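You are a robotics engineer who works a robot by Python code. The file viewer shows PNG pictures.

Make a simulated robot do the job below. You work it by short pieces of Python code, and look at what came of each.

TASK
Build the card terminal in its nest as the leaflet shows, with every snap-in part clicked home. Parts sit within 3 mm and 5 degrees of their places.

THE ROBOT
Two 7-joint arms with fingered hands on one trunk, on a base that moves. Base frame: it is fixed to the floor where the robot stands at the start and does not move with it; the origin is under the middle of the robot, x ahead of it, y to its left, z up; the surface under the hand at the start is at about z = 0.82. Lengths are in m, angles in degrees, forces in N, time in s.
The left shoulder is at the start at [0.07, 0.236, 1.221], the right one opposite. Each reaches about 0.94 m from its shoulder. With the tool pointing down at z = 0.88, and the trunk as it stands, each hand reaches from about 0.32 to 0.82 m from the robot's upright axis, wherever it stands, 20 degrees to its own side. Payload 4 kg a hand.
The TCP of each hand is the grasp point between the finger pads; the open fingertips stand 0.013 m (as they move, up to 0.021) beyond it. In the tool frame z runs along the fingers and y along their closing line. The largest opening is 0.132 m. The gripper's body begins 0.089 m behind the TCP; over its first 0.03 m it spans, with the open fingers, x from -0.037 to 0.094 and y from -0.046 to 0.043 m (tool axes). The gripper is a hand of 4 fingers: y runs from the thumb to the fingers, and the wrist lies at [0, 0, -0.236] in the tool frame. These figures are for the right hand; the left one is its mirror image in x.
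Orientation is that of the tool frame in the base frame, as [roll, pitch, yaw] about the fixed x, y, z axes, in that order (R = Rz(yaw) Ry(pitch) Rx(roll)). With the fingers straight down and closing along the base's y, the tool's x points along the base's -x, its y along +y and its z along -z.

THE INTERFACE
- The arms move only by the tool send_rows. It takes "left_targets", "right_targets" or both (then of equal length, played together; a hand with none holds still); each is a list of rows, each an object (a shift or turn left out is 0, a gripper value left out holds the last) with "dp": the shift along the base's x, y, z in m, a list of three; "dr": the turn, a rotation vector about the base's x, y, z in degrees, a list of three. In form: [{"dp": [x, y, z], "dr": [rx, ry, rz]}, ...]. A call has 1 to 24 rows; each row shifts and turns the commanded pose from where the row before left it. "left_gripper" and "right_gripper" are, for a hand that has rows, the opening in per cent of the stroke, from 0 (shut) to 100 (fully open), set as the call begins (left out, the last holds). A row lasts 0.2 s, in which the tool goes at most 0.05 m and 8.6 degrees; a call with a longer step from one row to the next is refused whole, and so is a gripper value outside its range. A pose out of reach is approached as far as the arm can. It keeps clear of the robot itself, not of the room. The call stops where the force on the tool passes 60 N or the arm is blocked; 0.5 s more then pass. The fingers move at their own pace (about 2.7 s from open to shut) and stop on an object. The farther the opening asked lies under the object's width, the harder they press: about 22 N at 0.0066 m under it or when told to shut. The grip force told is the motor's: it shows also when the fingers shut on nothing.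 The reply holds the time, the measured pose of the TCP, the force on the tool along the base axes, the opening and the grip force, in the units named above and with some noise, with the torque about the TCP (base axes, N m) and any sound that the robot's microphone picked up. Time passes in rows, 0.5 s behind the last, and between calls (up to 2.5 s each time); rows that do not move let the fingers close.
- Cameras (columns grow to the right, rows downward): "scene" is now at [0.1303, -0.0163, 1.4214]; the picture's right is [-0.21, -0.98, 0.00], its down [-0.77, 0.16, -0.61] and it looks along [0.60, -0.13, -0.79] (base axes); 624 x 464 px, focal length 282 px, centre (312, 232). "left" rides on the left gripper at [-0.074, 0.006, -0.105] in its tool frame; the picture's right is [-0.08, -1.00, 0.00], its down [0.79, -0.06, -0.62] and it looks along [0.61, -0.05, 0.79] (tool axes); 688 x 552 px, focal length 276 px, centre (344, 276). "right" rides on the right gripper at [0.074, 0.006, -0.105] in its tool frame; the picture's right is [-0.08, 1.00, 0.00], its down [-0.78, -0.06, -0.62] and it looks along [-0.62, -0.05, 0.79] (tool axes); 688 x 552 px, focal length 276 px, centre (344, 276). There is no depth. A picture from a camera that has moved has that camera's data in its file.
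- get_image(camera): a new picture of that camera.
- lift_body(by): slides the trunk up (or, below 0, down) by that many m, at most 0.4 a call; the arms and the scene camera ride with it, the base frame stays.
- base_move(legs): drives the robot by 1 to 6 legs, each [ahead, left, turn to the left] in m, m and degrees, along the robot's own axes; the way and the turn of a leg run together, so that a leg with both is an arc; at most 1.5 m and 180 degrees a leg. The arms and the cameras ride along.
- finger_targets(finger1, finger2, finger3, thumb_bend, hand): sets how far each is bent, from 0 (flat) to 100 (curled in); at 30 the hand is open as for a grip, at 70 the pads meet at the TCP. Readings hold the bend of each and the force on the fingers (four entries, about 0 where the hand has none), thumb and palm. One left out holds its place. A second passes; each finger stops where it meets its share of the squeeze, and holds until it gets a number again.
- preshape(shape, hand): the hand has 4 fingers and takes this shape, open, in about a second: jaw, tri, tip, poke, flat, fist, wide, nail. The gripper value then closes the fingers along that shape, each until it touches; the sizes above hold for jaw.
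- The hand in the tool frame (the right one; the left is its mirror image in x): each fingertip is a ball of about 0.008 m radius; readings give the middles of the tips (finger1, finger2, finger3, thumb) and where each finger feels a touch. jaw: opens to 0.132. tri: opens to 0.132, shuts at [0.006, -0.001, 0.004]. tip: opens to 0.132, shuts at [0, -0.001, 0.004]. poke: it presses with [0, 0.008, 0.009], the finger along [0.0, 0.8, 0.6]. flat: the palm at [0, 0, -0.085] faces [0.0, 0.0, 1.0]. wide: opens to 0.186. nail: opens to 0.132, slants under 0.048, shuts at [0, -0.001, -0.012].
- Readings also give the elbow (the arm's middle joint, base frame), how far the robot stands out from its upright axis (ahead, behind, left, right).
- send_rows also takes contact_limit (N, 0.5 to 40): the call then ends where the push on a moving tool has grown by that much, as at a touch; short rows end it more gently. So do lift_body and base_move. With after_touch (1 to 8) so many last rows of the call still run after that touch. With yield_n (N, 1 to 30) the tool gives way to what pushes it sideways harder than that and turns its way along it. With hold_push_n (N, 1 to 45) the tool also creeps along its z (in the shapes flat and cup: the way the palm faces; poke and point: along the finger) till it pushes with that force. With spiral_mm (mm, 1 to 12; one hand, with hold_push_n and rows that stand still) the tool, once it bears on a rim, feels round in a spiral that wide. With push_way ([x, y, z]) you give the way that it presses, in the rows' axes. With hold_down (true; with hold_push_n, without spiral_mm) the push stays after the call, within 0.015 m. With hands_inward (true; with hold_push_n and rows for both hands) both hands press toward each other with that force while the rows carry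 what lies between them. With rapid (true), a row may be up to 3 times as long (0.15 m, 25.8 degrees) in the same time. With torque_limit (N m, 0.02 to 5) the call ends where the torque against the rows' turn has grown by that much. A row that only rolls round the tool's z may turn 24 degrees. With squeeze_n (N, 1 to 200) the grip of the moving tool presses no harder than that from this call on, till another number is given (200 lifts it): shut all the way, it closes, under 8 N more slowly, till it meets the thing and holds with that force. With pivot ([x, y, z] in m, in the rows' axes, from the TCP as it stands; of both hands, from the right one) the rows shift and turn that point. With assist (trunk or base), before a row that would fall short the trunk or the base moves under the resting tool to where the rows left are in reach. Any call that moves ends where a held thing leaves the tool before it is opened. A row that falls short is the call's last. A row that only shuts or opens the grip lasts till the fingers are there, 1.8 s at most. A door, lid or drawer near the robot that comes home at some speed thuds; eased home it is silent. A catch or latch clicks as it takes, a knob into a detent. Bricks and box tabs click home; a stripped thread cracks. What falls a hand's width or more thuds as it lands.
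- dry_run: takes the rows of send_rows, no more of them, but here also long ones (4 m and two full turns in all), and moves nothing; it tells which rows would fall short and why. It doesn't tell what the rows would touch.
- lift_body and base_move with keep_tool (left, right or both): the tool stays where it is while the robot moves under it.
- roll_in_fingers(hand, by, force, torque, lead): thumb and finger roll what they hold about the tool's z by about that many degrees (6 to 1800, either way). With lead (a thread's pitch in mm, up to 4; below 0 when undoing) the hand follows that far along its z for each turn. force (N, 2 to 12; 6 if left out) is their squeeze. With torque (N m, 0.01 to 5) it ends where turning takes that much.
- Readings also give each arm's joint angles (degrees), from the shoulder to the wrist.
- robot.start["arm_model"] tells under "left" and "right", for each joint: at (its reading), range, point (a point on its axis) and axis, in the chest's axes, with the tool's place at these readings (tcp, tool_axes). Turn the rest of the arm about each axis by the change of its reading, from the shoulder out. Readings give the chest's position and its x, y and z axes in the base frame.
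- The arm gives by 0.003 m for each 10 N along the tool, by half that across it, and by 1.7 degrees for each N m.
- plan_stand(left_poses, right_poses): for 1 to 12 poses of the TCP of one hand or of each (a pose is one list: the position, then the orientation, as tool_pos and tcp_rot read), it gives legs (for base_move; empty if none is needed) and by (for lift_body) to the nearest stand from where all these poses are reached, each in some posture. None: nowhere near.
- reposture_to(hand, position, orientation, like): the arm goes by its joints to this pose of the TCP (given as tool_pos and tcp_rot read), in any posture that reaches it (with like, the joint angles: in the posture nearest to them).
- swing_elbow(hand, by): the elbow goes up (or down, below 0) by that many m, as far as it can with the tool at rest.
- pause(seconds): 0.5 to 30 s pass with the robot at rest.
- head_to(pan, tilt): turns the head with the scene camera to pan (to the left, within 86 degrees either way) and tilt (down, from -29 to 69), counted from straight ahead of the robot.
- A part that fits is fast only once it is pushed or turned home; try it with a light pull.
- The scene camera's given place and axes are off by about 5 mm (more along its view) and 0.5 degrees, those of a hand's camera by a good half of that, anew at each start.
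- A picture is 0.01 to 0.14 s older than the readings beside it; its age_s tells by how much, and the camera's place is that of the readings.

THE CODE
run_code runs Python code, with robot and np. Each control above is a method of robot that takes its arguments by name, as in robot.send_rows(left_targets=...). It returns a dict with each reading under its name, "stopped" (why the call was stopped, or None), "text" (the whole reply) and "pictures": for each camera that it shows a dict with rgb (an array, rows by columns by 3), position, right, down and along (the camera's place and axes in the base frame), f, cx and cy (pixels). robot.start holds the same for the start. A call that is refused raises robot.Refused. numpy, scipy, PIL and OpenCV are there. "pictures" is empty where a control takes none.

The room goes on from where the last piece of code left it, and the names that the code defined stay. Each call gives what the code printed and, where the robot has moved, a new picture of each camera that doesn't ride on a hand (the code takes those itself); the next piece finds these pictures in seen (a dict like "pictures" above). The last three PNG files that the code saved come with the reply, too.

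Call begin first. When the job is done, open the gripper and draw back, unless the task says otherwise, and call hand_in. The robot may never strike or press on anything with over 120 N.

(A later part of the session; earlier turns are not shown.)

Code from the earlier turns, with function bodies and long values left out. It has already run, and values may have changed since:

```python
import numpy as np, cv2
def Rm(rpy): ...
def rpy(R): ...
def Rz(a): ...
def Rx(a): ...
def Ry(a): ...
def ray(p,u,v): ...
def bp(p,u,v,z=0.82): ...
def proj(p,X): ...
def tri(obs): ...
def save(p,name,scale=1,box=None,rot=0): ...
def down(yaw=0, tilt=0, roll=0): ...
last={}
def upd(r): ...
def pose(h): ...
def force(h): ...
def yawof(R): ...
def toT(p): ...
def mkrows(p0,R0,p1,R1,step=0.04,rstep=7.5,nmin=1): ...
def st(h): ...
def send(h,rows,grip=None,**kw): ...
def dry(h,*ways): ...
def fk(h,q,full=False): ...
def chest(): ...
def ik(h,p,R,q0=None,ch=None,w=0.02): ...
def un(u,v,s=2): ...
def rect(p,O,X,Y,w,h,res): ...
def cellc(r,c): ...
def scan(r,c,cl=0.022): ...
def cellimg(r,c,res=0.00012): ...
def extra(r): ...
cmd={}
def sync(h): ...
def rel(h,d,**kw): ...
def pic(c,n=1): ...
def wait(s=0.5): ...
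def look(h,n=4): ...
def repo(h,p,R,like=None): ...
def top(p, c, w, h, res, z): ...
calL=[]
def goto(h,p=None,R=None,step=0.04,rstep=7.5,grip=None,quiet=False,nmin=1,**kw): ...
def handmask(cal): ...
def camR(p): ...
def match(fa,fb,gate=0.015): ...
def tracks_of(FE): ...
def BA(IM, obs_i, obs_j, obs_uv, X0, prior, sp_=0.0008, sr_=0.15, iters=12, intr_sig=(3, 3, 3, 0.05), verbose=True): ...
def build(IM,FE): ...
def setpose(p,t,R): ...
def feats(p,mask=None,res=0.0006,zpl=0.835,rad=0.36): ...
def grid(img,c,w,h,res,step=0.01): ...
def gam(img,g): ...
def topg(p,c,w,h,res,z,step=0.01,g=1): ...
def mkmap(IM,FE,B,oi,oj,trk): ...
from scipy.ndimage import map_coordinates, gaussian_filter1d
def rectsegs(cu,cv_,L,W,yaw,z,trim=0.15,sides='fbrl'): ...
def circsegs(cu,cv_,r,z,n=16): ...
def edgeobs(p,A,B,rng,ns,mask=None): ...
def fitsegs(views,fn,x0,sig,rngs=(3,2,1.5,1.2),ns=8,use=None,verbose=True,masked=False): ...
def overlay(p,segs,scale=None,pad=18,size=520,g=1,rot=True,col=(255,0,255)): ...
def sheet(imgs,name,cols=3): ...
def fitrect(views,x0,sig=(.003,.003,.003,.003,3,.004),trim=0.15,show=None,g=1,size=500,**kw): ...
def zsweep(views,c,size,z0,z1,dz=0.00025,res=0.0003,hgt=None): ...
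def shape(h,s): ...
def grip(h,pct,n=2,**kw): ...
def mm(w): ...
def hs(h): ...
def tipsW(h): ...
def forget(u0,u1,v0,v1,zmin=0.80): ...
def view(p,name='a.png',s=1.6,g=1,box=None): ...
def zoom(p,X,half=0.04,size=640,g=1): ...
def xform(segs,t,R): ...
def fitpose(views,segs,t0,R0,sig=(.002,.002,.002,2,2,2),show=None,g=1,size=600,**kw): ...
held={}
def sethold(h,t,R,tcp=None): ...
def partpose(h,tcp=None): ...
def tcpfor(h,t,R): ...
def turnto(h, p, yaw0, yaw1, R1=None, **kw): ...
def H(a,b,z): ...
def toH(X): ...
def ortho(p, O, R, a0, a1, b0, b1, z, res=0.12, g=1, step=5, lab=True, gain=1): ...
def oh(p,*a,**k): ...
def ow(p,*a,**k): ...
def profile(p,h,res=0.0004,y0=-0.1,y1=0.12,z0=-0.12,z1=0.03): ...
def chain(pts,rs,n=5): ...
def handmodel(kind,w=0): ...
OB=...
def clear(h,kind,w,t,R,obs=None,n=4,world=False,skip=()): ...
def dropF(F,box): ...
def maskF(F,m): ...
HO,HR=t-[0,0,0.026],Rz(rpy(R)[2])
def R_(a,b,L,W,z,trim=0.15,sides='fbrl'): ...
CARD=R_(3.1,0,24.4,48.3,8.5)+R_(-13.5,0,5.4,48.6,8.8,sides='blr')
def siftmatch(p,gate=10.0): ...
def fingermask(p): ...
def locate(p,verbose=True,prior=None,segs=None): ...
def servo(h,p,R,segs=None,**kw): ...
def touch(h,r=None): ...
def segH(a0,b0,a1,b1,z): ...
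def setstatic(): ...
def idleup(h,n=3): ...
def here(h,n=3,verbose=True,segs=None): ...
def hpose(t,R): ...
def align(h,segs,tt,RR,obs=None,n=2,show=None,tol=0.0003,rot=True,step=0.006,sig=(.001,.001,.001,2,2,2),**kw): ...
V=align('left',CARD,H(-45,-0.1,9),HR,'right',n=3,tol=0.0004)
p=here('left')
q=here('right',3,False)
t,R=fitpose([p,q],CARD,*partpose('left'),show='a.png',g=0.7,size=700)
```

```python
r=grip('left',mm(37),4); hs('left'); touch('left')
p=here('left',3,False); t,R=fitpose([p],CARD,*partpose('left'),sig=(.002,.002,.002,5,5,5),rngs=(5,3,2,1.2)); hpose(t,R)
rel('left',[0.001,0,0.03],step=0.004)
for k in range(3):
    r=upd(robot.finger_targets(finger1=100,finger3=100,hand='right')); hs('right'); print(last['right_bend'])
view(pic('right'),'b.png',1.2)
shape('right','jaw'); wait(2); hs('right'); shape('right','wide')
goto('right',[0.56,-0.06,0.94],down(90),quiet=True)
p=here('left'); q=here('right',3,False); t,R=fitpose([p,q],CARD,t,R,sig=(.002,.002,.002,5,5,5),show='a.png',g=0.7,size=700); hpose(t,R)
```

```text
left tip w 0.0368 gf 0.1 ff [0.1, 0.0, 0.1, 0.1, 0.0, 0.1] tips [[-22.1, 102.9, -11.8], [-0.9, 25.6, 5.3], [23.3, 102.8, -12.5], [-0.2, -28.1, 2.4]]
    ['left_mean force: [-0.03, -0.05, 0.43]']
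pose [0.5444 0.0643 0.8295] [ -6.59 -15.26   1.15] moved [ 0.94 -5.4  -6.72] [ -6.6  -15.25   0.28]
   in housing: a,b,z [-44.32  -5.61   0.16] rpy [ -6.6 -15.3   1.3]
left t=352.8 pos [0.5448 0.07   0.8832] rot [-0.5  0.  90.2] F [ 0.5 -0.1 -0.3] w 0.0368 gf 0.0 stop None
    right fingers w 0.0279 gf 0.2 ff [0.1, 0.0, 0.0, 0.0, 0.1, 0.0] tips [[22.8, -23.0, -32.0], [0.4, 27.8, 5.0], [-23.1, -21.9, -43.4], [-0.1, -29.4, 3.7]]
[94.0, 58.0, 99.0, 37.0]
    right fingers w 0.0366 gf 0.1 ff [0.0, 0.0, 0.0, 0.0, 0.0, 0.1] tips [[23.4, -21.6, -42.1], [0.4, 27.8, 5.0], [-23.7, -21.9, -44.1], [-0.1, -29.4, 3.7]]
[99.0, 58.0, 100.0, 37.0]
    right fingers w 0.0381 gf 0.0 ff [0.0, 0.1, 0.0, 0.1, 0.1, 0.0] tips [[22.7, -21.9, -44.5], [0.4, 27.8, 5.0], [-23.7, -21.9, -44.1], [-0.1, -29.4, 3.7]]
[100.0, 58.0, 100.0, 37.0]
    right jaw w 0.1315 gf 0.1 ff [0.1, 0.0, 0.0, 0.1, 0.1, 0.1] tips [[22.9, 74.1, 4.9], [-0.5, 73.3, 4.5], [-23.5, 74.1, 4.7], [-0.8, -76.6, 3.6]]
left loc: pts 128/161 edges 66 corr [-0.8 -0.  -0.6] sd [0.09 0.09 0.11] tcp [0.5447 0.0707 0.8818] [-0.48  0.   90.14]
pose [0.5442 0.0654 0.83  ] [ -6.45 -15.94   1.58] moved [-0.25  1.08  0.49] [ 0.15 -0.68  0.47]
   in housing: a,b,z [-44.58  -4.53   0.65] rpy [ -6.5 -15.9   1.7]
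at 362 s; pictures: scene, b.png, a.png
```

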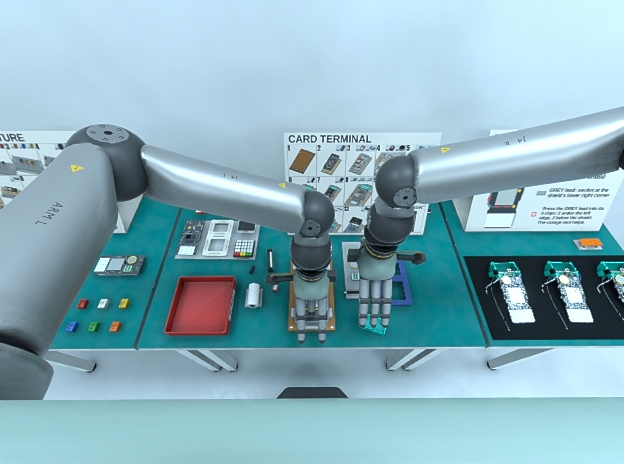

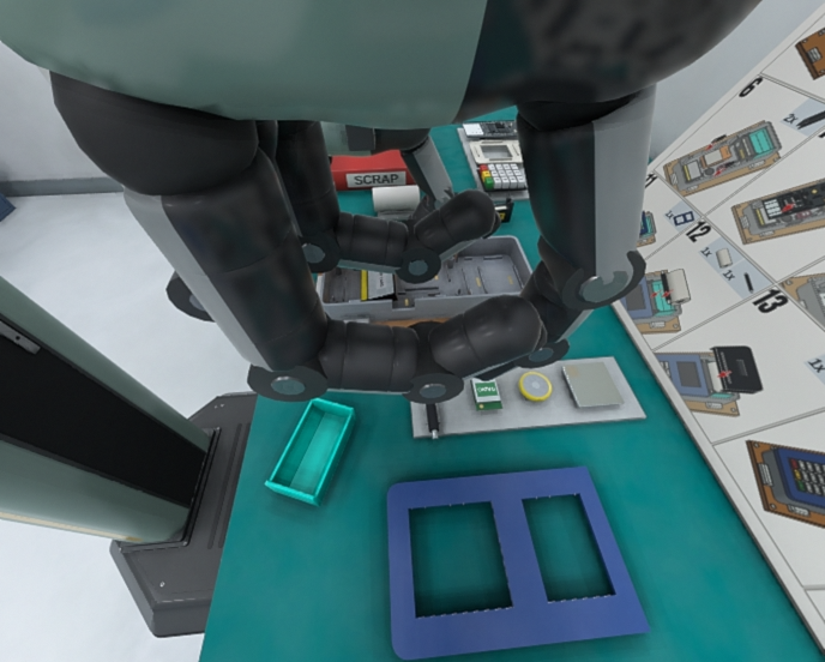

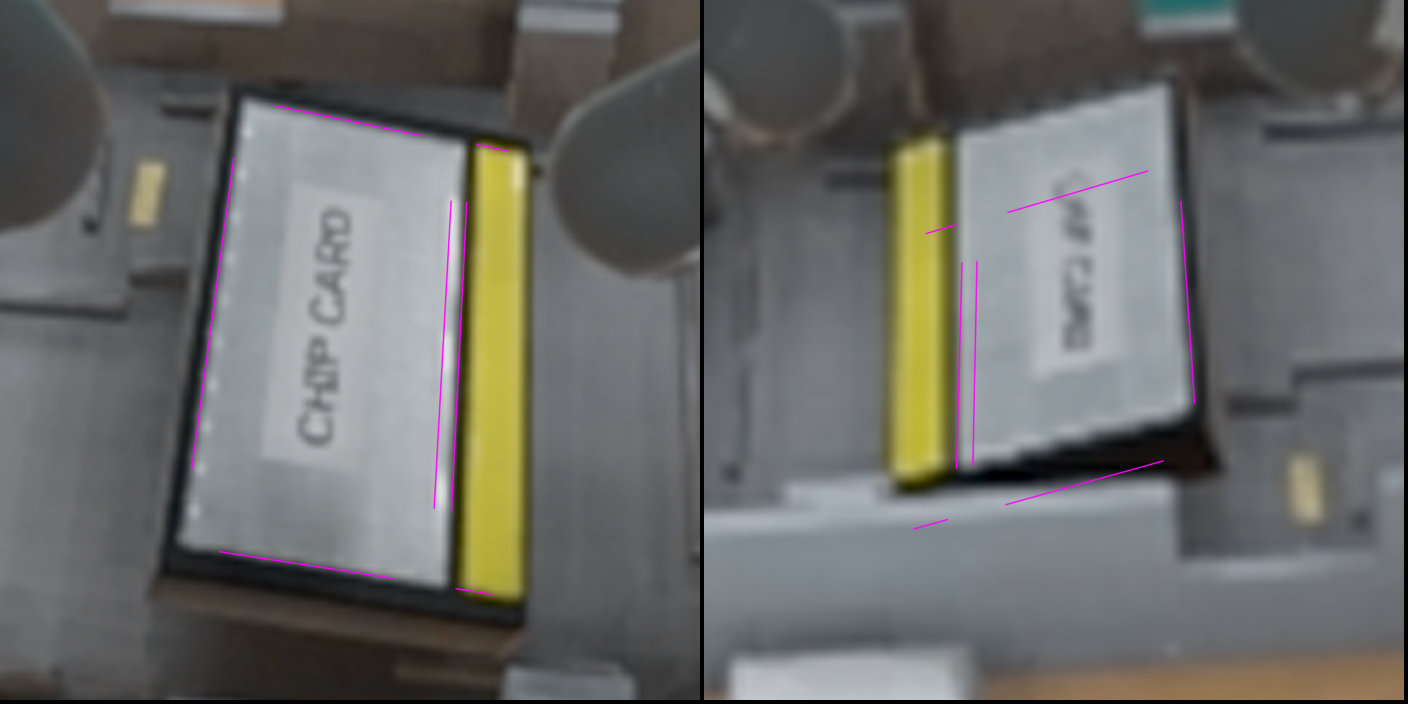

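```python
t,R=fitpose([p,q],CARD,H(-44.5,0,6.6),HR@Ry(-12),sig=(.002,.002,.002,3,3,3),show='a.png',g=0.7,size=600); hpose(t,R); cardT=(t,R)
print('far top edge',toH(t+R@np.array([0.017,0,0.0085])),'near bottom',toH(t+R@np.array([-0.017,0,0])))
rel('left',[0,0,0.04],step=0.015,quiet=True)
shape('left','jaw'); shape('left','poke'); wait(1); hs('left')
print(clear('left','poke',0,H(-17,0,18+4),HR@down(90)),clear('left','poke',0,H(-39,0,18+4),HR@down(90)))
p=servo('left',H(-16,0,40),HR@down(90))
r=goto('left',H(-16,0,22.3),HR@down(90),step=0.003,contact_limit=2)
p=here('left'); print(toH(tipsW('left')[3])); q=here('right',3,False)
sheet([zoom(p,H(-40,0,10),0.05,650,0.7),zoom(q,H(-40,0,10),0.05,650,0.7)],'b.png')
```

```text
pose [0.5445 0.0695 0.8367] [  0.17 -13.56   0.26] moved [ 0.19 -0.43  0.83] [ 0.17 -1.56  0.44]
   in housing: a,b,z [-44.31  -0.43   7.43] rpy [  0.2 -13.6   0.4]
far top edge [-29.78    -0.3598  19.681 ] near bottom [-60.8374  -0.5489   3.4437]
    left poke w 0.0001 gf 0.1 ff [0.0, 0.1, 0.0, 0.0, 0.0, 0.1] tips [[-23.3, 10.8, -33.1], [0.1, 11.3, -32.9], [22.8, 11.3, -33.2], [0.2, 0.0, 3.9]]
[(3.5, 'tnail', 'floor'), (6.1, 'thumb', 'floor'), (6.5, 'tnail', 'nest'), (9.1, 'thumb', 'nest')] [(3.5, 'tnail', 'floor'), (6.1, 'thumb', 'floor'), (6.5, 'tnail', 'nest'), (9.1, 'thumb', 'nest')]
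left loc: pts 115/139 edges 55 corr [ 0.1  1.8 -1. ] sd [0.08 0.07 0.1 ] tcp [0.5724 0.0696 0.8693] [ 0.02  0.01 89.63]
left t=370.4 pos [0.5729 0.0681 0.851 ] rot [ 0.2  0.  90.2] F [ 0.3  0.3 -0.1] w 0.0001 gf 0.1 stop None
left loc: pts 90/107 edges 39 corr [0.1 1.3 0.5] sd [0.09 0.07 0.12] tcp [0.5728 0.0696 0.8513] [ 0.19  0.01 90.17]
[-15.9613  -0.4864  18.1213]
at 371 s; pictures: scene, a.png, b.png
```

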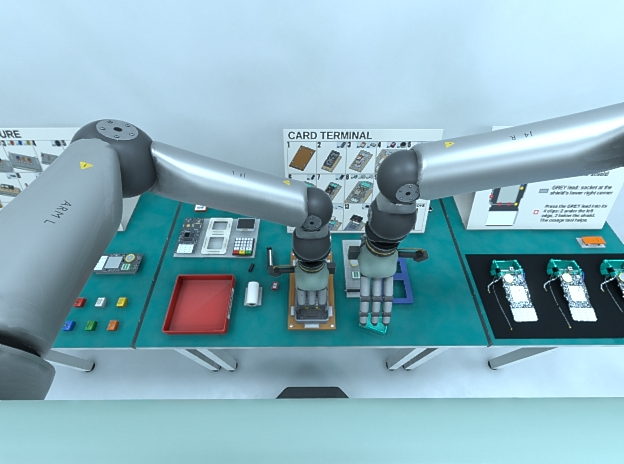

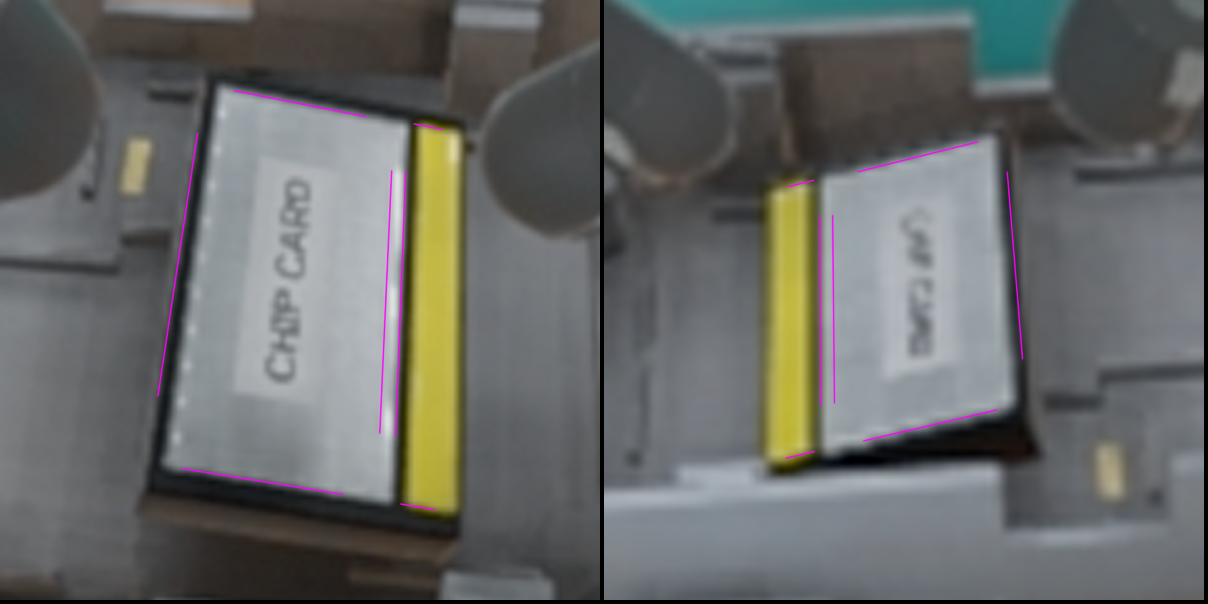

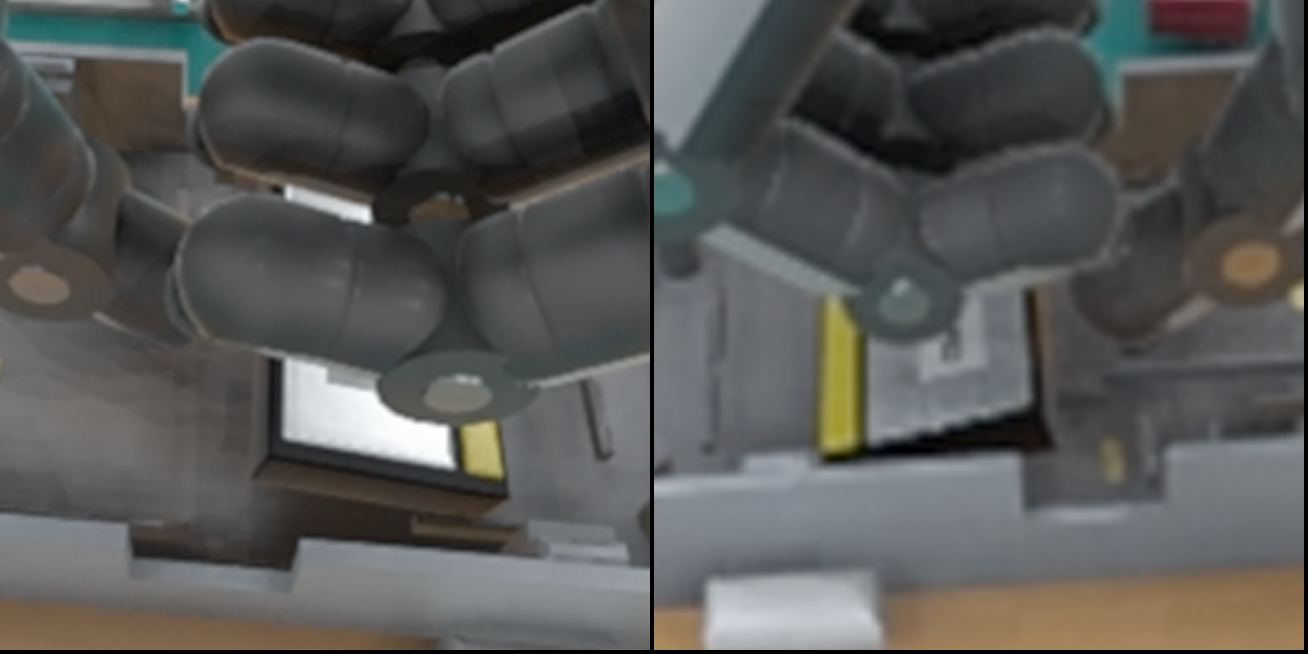

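```python
r=goto('left',H(-30,-0.5,22.8),HR@down(90),step=0.002,contact_limit=2.5); hs('left'); touch('left')
q=here('right',3,False); i1=zoom(q,H(-50,0,10),0.05,650,0.7)
if r['ok']:
    r=goto('left',H(-38.5,-0.5,22.8),HR@down(90),step=0.0015,contact_limit=2.5); hs('left'); touch('left')
p=here('left'); print(toH(tipsW('left')[3])); q=here('right',3,False)
sheet([i1,zoom(q,H(-50,0,10),0.05,650,0.7),zoom(p,H(-50,0,10),0.05,650,0.7)],'b.png')
```

```text
left t=373.3 pos [0.558  0.0685 0.8523] rot [-0.3  0.  89.6] F [ 0.3 -0.4  0.4] w 0.0001 gf 0.0 stop None
    left poke w 0.0001 gf 0.0 ff [0.0, 0.0, 0.1, 0.0, 0.2, 0.0] tips [[-23.3, 10.8, -33.1], [0.1, 11.3, -32.9], [22.8, 11.3, -33.2], [0.2, 0.0, 3.9]]
    []
left t=375.3 pos [0.5494 0.0687 0.8533] rot [-0.3  0.  89.7] F [ 0.1 -0.1  0.3] w 0.0001 gf 0.0 stop None
    left poke w 0.0001 gf 0.0 ff [0.1, 0.0, 0.0, 0.0, 0.0, 0.0] tips [[-23.3, 10.8, -33.1], [0.1, 11.3, -32.9], [22.8, 11.3, -33.2], [0.2, 0.0, 3.9]]
    []
left loc: pts 62/79 edges 55 corr [ 0.9  1.4 -1.1] sd [0.13 0.08 0.14] tcp [0.5506 0.0701 0.8523] [-0.29  0.   89.59]
[-38.1518   0.0141  19.138 ]
at 376 s; pictures: scene, b.png
```

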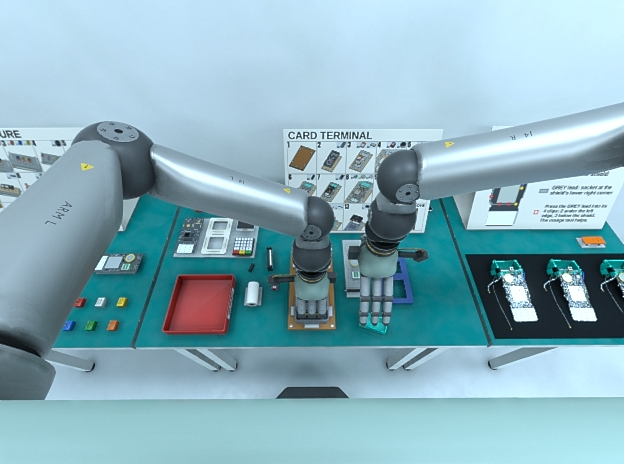

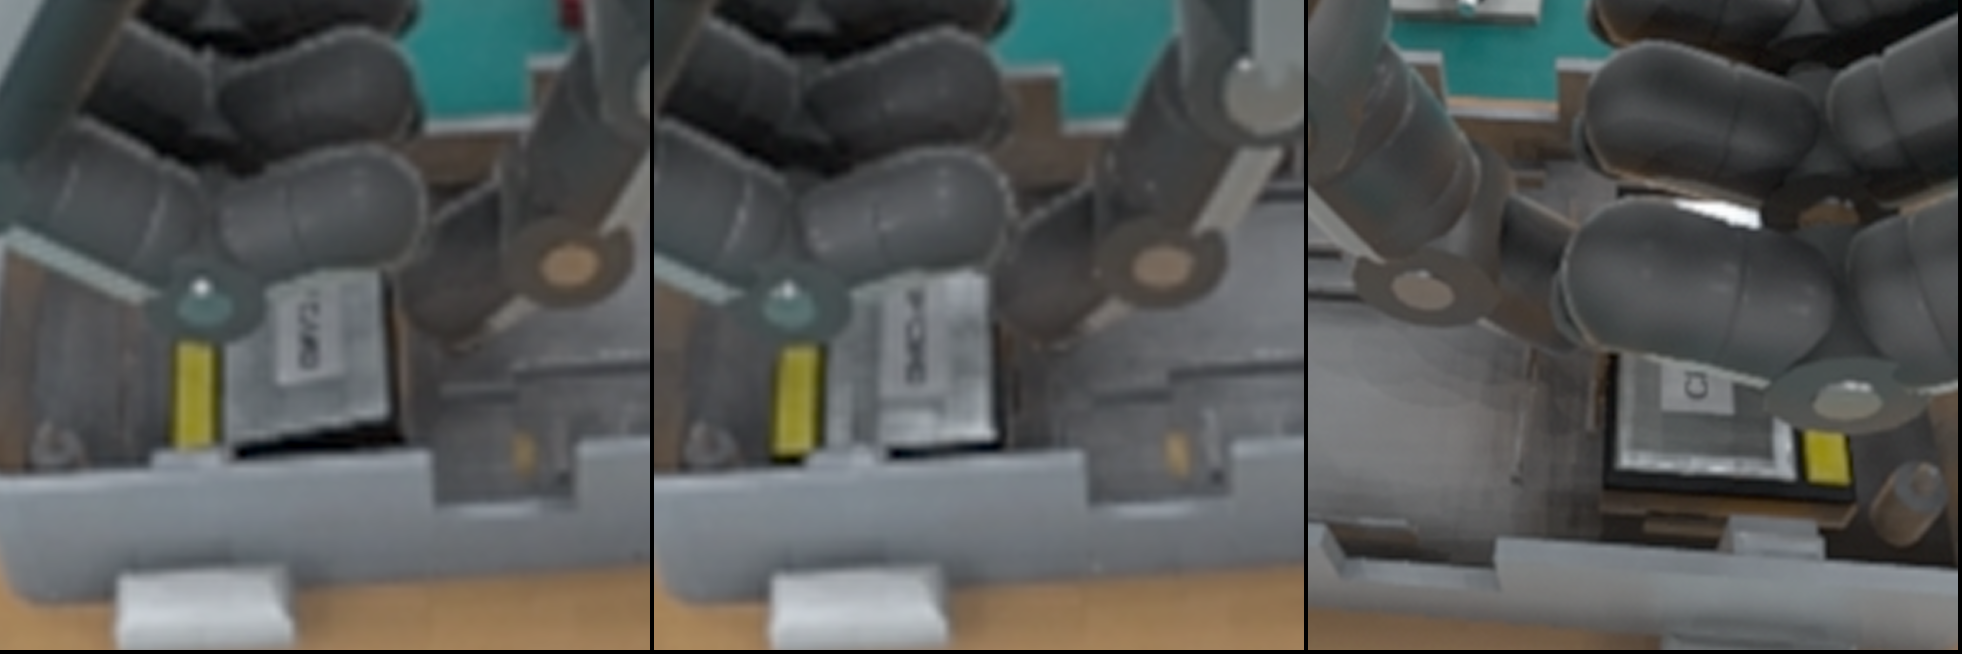

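```python
lib15 = r'''
def edgeobs(p,A,B,rng,ns,mask=None,C=None):
    t=(np.arange(ns)+.5)/ns; X=A+(B-A)*t[:,None]
    if np.any((X-p['position'])@p['along']<0.02): return None
    uv=proj(p,X); a,b=proj(p,A),proj(p,B); d=(b-a); Ln=np.linalg.norm(d); d/=Ln; n=np.array([-d[1],d[0]])
    if C is not None and (proj(p,C)-a)@n<0: n=-n
    ok=(uv[:,0]>4)&(uv[:,0]<p['rgb'].shape[1]-4)&(uv[:,1]>4)&(uv[:,1]<p['rgb'].shape[0]-4)
    if mask is not None:
        ok&=mask[np.clip(uv[:,1].astype(int),0,551),np.clip(uv[:,0].astype(int),0,687)]>0
    if not ok.any(): return None
    s=np.arange(-rng-1.5,rng+1.51,0.25); al=np.linspace(-.5,.5,5)*Ln/ns
    pts=uv[:,None,None,:]+s[None,:,None,None]*n+al[None,None,:,None]*d-0.5
    if 'f32' not in p: p['f32']=p['rgb'].astype(np.float32)
    sh=pts.shape[:3]; v=cv2.remap(p['f32'],pts[...,0].reshape(sh[0],-1).astype(np.float32),pts[...,1].reshape(sh[0],-1).astype(np.float32),cv2.INTER_CUBIC).reshape(*sh,3).mean(2)
    G=gaussian_filter1d(v,2.0,axis=1,order=1)*4; g=np.linalg.norm(G,axis=2)
    if C is not None: g=np.where(G@np.array(p.get('pol',[1.,1.,1.]))>0,g,0)
    gw=g*np.exp(-0.5*(s/(rng*1.0))**2)
    pk=np.zeros_like(g,bool); pk[:,1:-1]=(g[:,1:-1]>g[:,:-2])&(g[:,1:-1]>=g[:,2:]); pk&=np.abs(s)<=rng
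    gw=np.where(pk,gw,0); k=np.clip(gw.argmax(1),1,len(s)-2); i=np.arange(ns)
    den=g[i,k-1]-2*g[i,k]+g[i,k+1]; off=s[k]+0.25*0.5*(g[i,k-1]-g[i,k+1])/np.where(den<0,den,-1)
    ok&=gw[i,k]>2.5
    return t[ok],uv[ok]+off[ok,None]*n,n,np.minimum(g[i,k][ok]/15,1)
def xform(segs,t,R): return [tuple(t+R@P for P in s) for s in segs]
def pol(segs,c,sign=1):
    # add a point on the brighter side: towards c (sign=1) or away from it
    out=[]
    for s in segs:
        A,B=s[:2]; m=(A+B)/2; d=np.array(c)-m; d/=np.linalg.norm(d); out.append((A,B,m+sign*d*0.002))
    return out
def R_(a,b,L,W,z,trim=0.15,sides='fbrl',sign=0):
    s=rectsegs(a/1e3,b/1e3,L/1e3,W/1e3,0,z/1e3,trim,sides)
    return pol(s,np.array([a,b,z])/1e3,sign) if sign else s
def C_(a,b,r,z,sign=0,n=16):
    s=circsegs(a/1e3,b/1e3,r/1e3,z/1e3,n); return pol(s,np.array([a,b,z])/1e3,sign) if sign else s
'''
src=open('lib9.py').read()
i0=src.index('def fitsegs'); i1=src.index('def sheet')
blk=src[i0:i1].replace("for si,(A,B) in enumerate(S):","for si,sg_ in enumerate(S):\n                A,B=sg_[:2]").replace("else p.get('mask'))","else p.get('mask'),sg_[2] if len(sg_)>2 else None)").replace("A,B=S[si];","A,B=S[si][:2];").replace("for A,B in segs])","for A,B in [s[:2] for s in segs]])")
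src=open('lib14.py').read(); i0=src.index('def locate'); i1=src.index('def here')
blk2=src[i0:i1].replace("for A,B in S:","for sg_ in S:\n            A,B=sg_[:2]").replace("p['mask'])\n","p['mask'],sg_[2] if len(sg_)>2 else None)\n")
lib15+=blk+blk2
open('lib15.py','w').write(lib15); exec(lib15)
CARD=R_(3.1,0,24.4,48.3,8.5,sign=1)+R_(-13.5,0,5.4,48.6,8.8,sides='blr',sign=1)
rel('left',[0.002,0,0.012],step=0.004,quiet=True)
goto('left',H(-55,-45,70),HR@down(90),quiet=True,step=0.015) if 0 else goto('left',H(-55,-20,75),HR@down(90),quiet=True,step=0.015)
p=here('left'); q=here('right',3,False)
t,R=fitpose([p,q],CARD,H(-62.7,0,3),HR,sig=(.002,.002,.002,3,3,3),show='a.png',g=0.7,size=650,rngs=(4,3,2,1.2)); hpose(t,R)
```

```text
left loc: pts 128/166 edges 60 corr [ 1.1 -0.4 -0.2] sd [0.1  0.08 0.15] tcp [0.5334 0.0487 0.9049] [ 0.2   0.02 90.27]
pose [0.5255 0.0691 0.833 ] [ 0.58 -0.46  0.13] moved [-0.57 -0.86  0.7 ] [ 0.58 -0.46  0.27]
   in housing: a,b,z [-63.27  -0.86   3.7 ] rpy [ 0.6 -0.5  0.3]
at 380 s; pictures: scene, a.png
```

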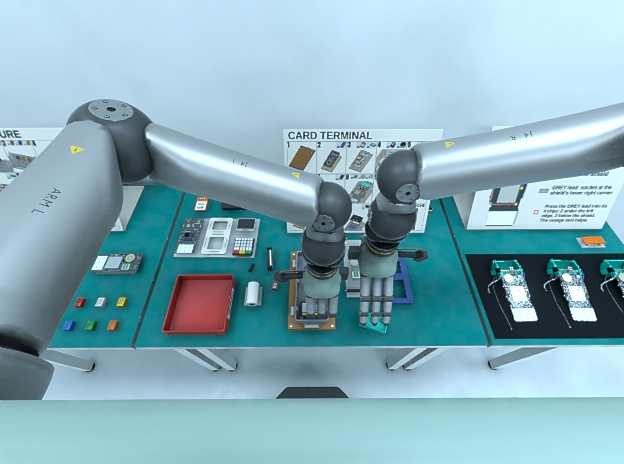

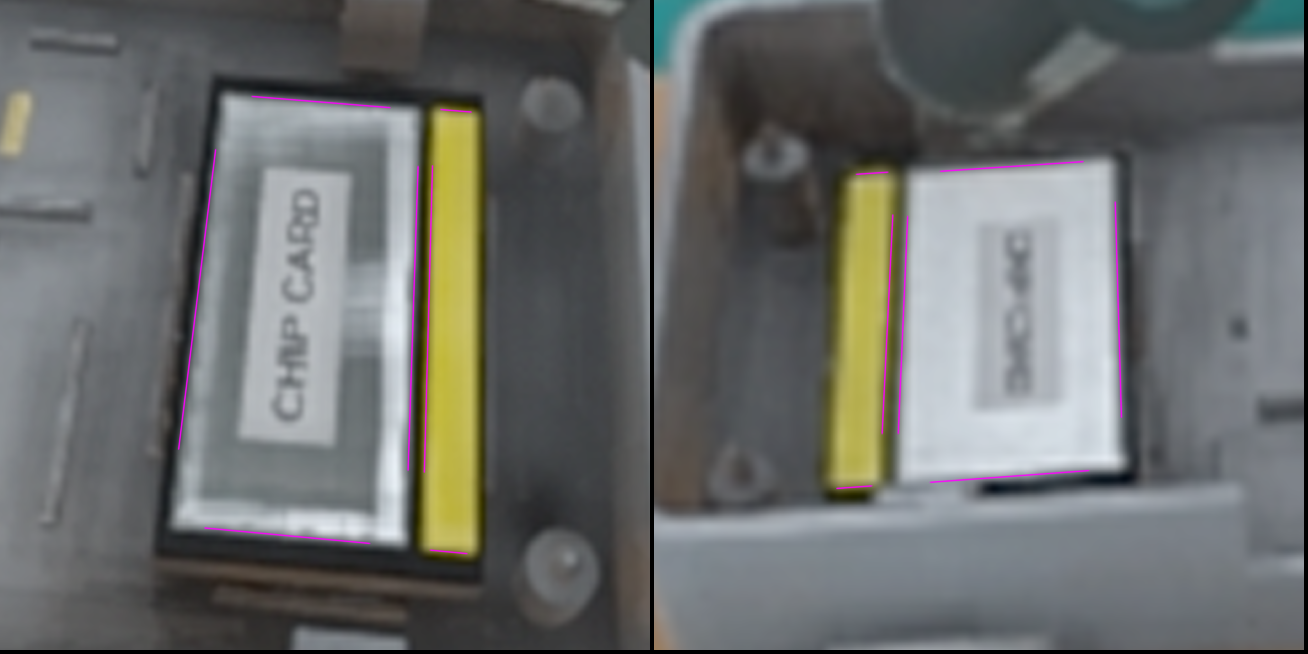

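```python
lib16 = r'''
def press(h,a,b,ztop,yaw=90,fmax=20,hover=6,kind='poke',lift=12,steps=None,tipz=14.3):
    R=HR@down(yaw)
    goto(h,H(a,b,ztop+tipz+hover+8),R,quiet=True,step=0.015); here(h,2,False)
    goto(h,H(a,b,ztop+tipz+hover),R,quiet=True,step=0.004,contact_limit=3); here(h,2,False)
    r=goto(h,H(a,b,ztop+tipz-4),R,quiet=True,step=0.001,contact_limit=1.5)
    p=here(h,2,False); print('touch at',toH(p['true'][0]).round(1),'tip z %.1f'%(toH(p['true'][0])[2]-tipz)); touch(h,r)
    clicked=False
    for F in (steps or [fmax]):
        r=send(h,[{'dp':[0,0,0]}]*8,hold_push_n=F,push_way=[0,0,-1]); sync(h)
        print('F',F,'tcp',toH(pose(h)[0]).round(1),'force',force(h).round(1),'ff',last[h+'_finger forces'],'thumb',last[h+'_fingertips'][3]); touch(h,r)
        if 'click' in r['text'].lower(): clicked=True; break
    if lift: rel(h,[0,0,lift/1000],step=0.004,quiet=True)
    print('clicked',clicked); return clicked
'''
open('lib16.py','w').write(lib16); exec(lib16)
print(clear('left','poke',0,H(-62,0,11.5+14),HR@down(90)))
press('left',-62,-0.5,12.2,steps=[6,12,18])
```

```text
[(7.0, 'tnail', 'floor'), (9.6, 'thumb', 'floor'), (10.0, 'tnail', 'nest'), (12.6, 'thumb', 'nest')]
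   >> heard: snap | stopped in row 8 (left hand): the force on the tool changed by as much as was asked; the commanded pose now lies on the row's line, as far along as the tool got
touch at [-61.4  -0.1  26.8] tip z 12.5
    []
F 6 tcp [-61.5  -0.9  27. ] force [-0.6 -0.2  7.6] ff [0.0, 0.0, 0.1, 0.0, 9.3, 0.0] thumb [0.0004, 0.0003, 0.0031]
    ['left_mean force: [0.05, -0.4, 5.64]', 'left_touch: [-, -, -, [-0.0045, 0.0043, 0.0137]]']
F 12 tcp [-60.1  -2.4  26.3] force [ 0.7 -0.3  9.3] ff [0.0, 0.1, 0.1, 0.0, 6.2, 0.0] thumb [0.0004, 0.0003, 0.0031]
    ['left_mean force: [0.38, -0.55, 10.68]', 'left_touch: [-, -, -, [-0.0031, 0.0048, 0.0132]]']
F 18 tcp [-61.5  -3.1  25.1] force [-0.9 -0.3 11.9] ff [0.1, 0.1, 0.1, 0.1, 6.5, 0.0] thumb [0.0008, -0.0003, 0.0031]
    ['left_mean force: [0.67, -1.32, 17.14]', 'left_touch: [-, -, -, [-0.0053, 0.0028, 0.0142]]']
!! off by [-0.0006  0.0023 -0.0054]
clicked False
at 392 s; pictures: scene
```

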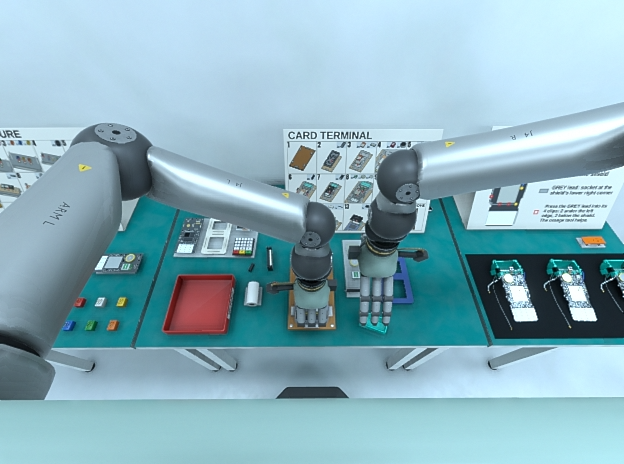

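```python
lib16=lib16.replace("    clicked=False\n    for F in (steps or [fmax]):","    clicked='heard' in r['text']\n    for F in ([] if clicked else (steps or [fmax])):").replace("if 'click' in r['text'].lower()","if 'heard' in r['text'].lower()")
open('lib16.py','w').write(lib16); exec(lib16)
here('left',2,False)
goto('left',H(-55,-20,75),HR@down(90),quiet=True,step=0.015)
p=here('left'); q=here('right',3,False)
t,R=fitpose([p,q],CARD,H(-62.7,0,3),HR,sig=(.002,.002,.002,3,3,3),show='a.png',g=0.7,size=500,rngs=(4,3,2,1.2)); hpose(t,R)
OB['card']=(-79.9,-45.8,-27.3,27,3,11.7)
goto('left',[0.56,0.2,0.97],down(90),quiet=True)
shape('left','jaw'); shape('left','wide')
goto('right',[0.50,-0.15,1.0],down(90))
for i in (9,10,11): print(i,calL[i]['position'])
sheet([ow(calL[i],860,950,270,470,828,res=0.25,g=0.7) for i in (9,10,11)],'b.png',2)
for bu,bv in ((0.25,0.068),(0.27,0.1),(0.25,0.15),(0.3,0.15)):
    ch=(np.array([bu+0.005,bv,1.35]),np.eye(3))
    print(bu,bv,[(round(ik('left',p_,down(90),[100,20,-115,82,-70,12,0],ch)[2]),round(ik('left',p_,down(90),[100,20,-115,82,-70,12,0],ch)[1],3)) for p_ in ((0.9,0.43,0.835),(0.9,0.43,0.9),(0.9,0.32,0.84),(0.84,0.19,0.835),(0.585,0.08,0.85))])
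```

```text
left loc: pts 114/157 edges 81 corr [-0.3 -0.5  0.7] sd [0.11 0.06 0.16] tcp [0.5341 0.0502 0.9042] [-0.34  0.02 89.82]
pose [0.5265 0.07   0.8327] [0.5  0.02 0.17] moved [0.42 0.01 0.4 ] [0.5  0.02 0.31]
   in housing: a,b,z [-62.28   0.02   3.4 ] rpy [0.5 0.  0.3]
right t=400.7 pos [ 0.5    -0.1498  0.9998] rot [ 0.2  0.  89.7] F [0.8 0.1 0.5] w 0.1852 gf 0.0 stop None
9 [0.6829 0.2744 1.0265]
10 [0.6834 0.3836 1.0276]
11 [0.7476 0.346  1.0689]
0.25 0.068 [(21, np.float64(0.0)), (18, np.float64(0.0)), (19, np.float64(0.0)), (21, np.float64(0.0)), (20, np.float64(0.0))]
0.27 0.1 [(20, np.float64(0.0)), (18, np.float64(0.0)), (20, np.float64(0.0)), (21, np.float64(0.0)), (19, np.float64(0.0))]
0.25 0.15 [(20, np.float64(0.0)), (18, np.float64(0.0)), (19, np.float64(0.0)), (21, np.float64(0.0)), (18, np.float64(0.0))]
0.3 0.15 [(21, np.float64(0.0)), (19, np.float64(0.0)), (20, np.float64(0.0)), (22, np.float64(0.0)), (15, np.float64(0.0))]
at 401 s; pictures: scene, a.png, b.png
```

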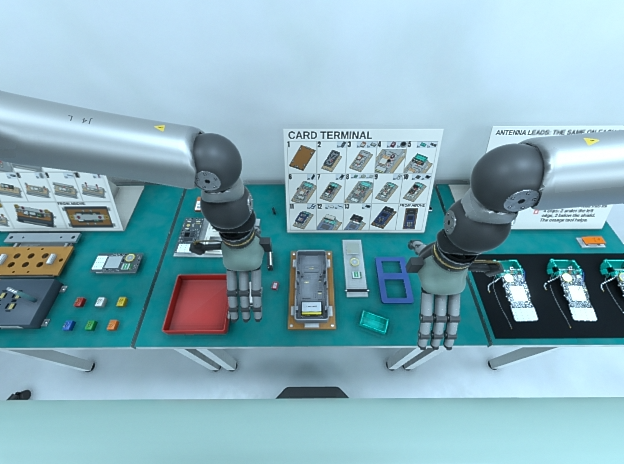

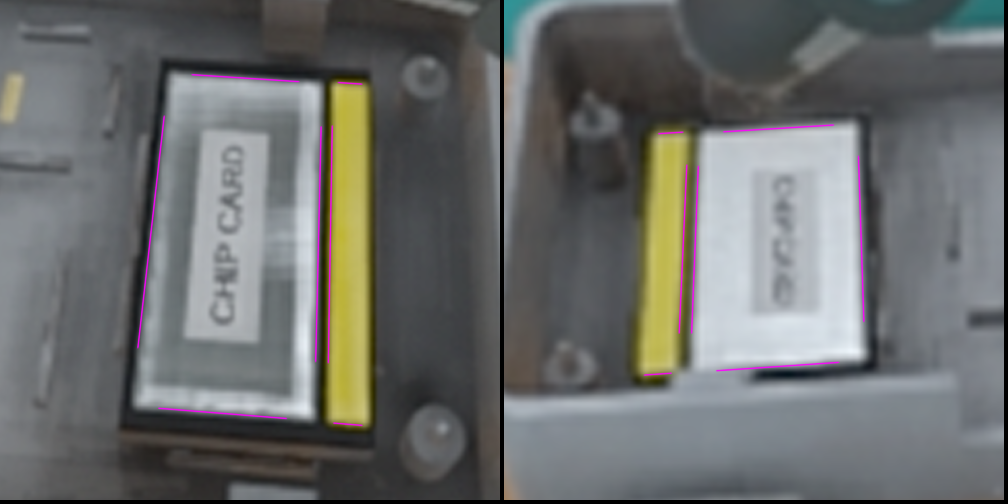

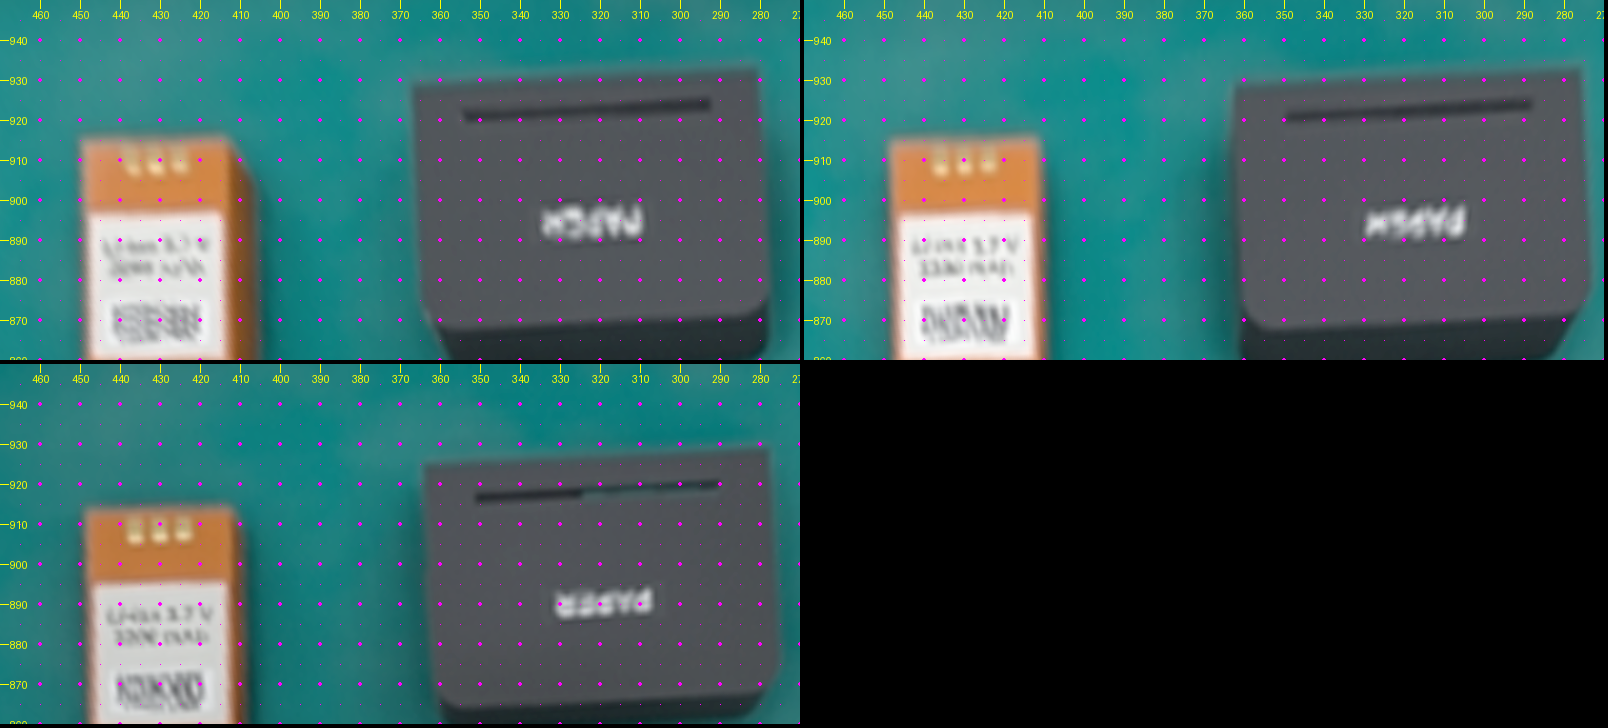

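```python
RV=[]
for p_,R_0 in [([0.50,-0.10,0.885],down(90)),([0.50,-0.05,0.885],down(90)),([0.50,-0.085,0.885],down(0)),([0.62,-0.06,0.875],down(0)),([0.70,-0.055,0.885],down(0)),([0.63,-0.08,0.885],down(45)),([0.64,-0.03,0.88],down(90)),([0.62,-0.10,0.88],down(90)),([0.60,-0.07,0.885],down(135)),([0.60,-0.07,0.885],down(180)),([0.50,-0.085,0.885],down(180))]:
    goto('right',p_,R_0,quiet=True); RV.append(here('right',5,False)); print(RV[-1]['nin'],RV[-1]['sd'].round(2),end=' ')
sheet([ow(RV[i],455,525,-130,-40,840,res=0.17,g=0.9) for i in (0,1,2,10,9,7)],'a.png',3)
sheet([zoom(RV[i],[0.49,-0.085,0.83],0.045,520,0.9) for i in (0,2,7,8,9,10)],'b.png',3)
```

```text
106 [0.17 0.18 0.18] 103 [0.14 0.15 0.18] 89 [0.12 0.18 0.2 ] 208 [0.11 0.09 0.12] 228 [0.07 0.06 0.07] 216 [0.1  0.1  0.11] 123 [0.1  0.07 0.08] 94 [0.14 0.1  0.11] 66 [0.12 0.14 0.18] 38 [0.2  0.15 0.23] 19 [0.15 0.18 0.24]
at 423 s; pictures: scene, a.png, b.png
```

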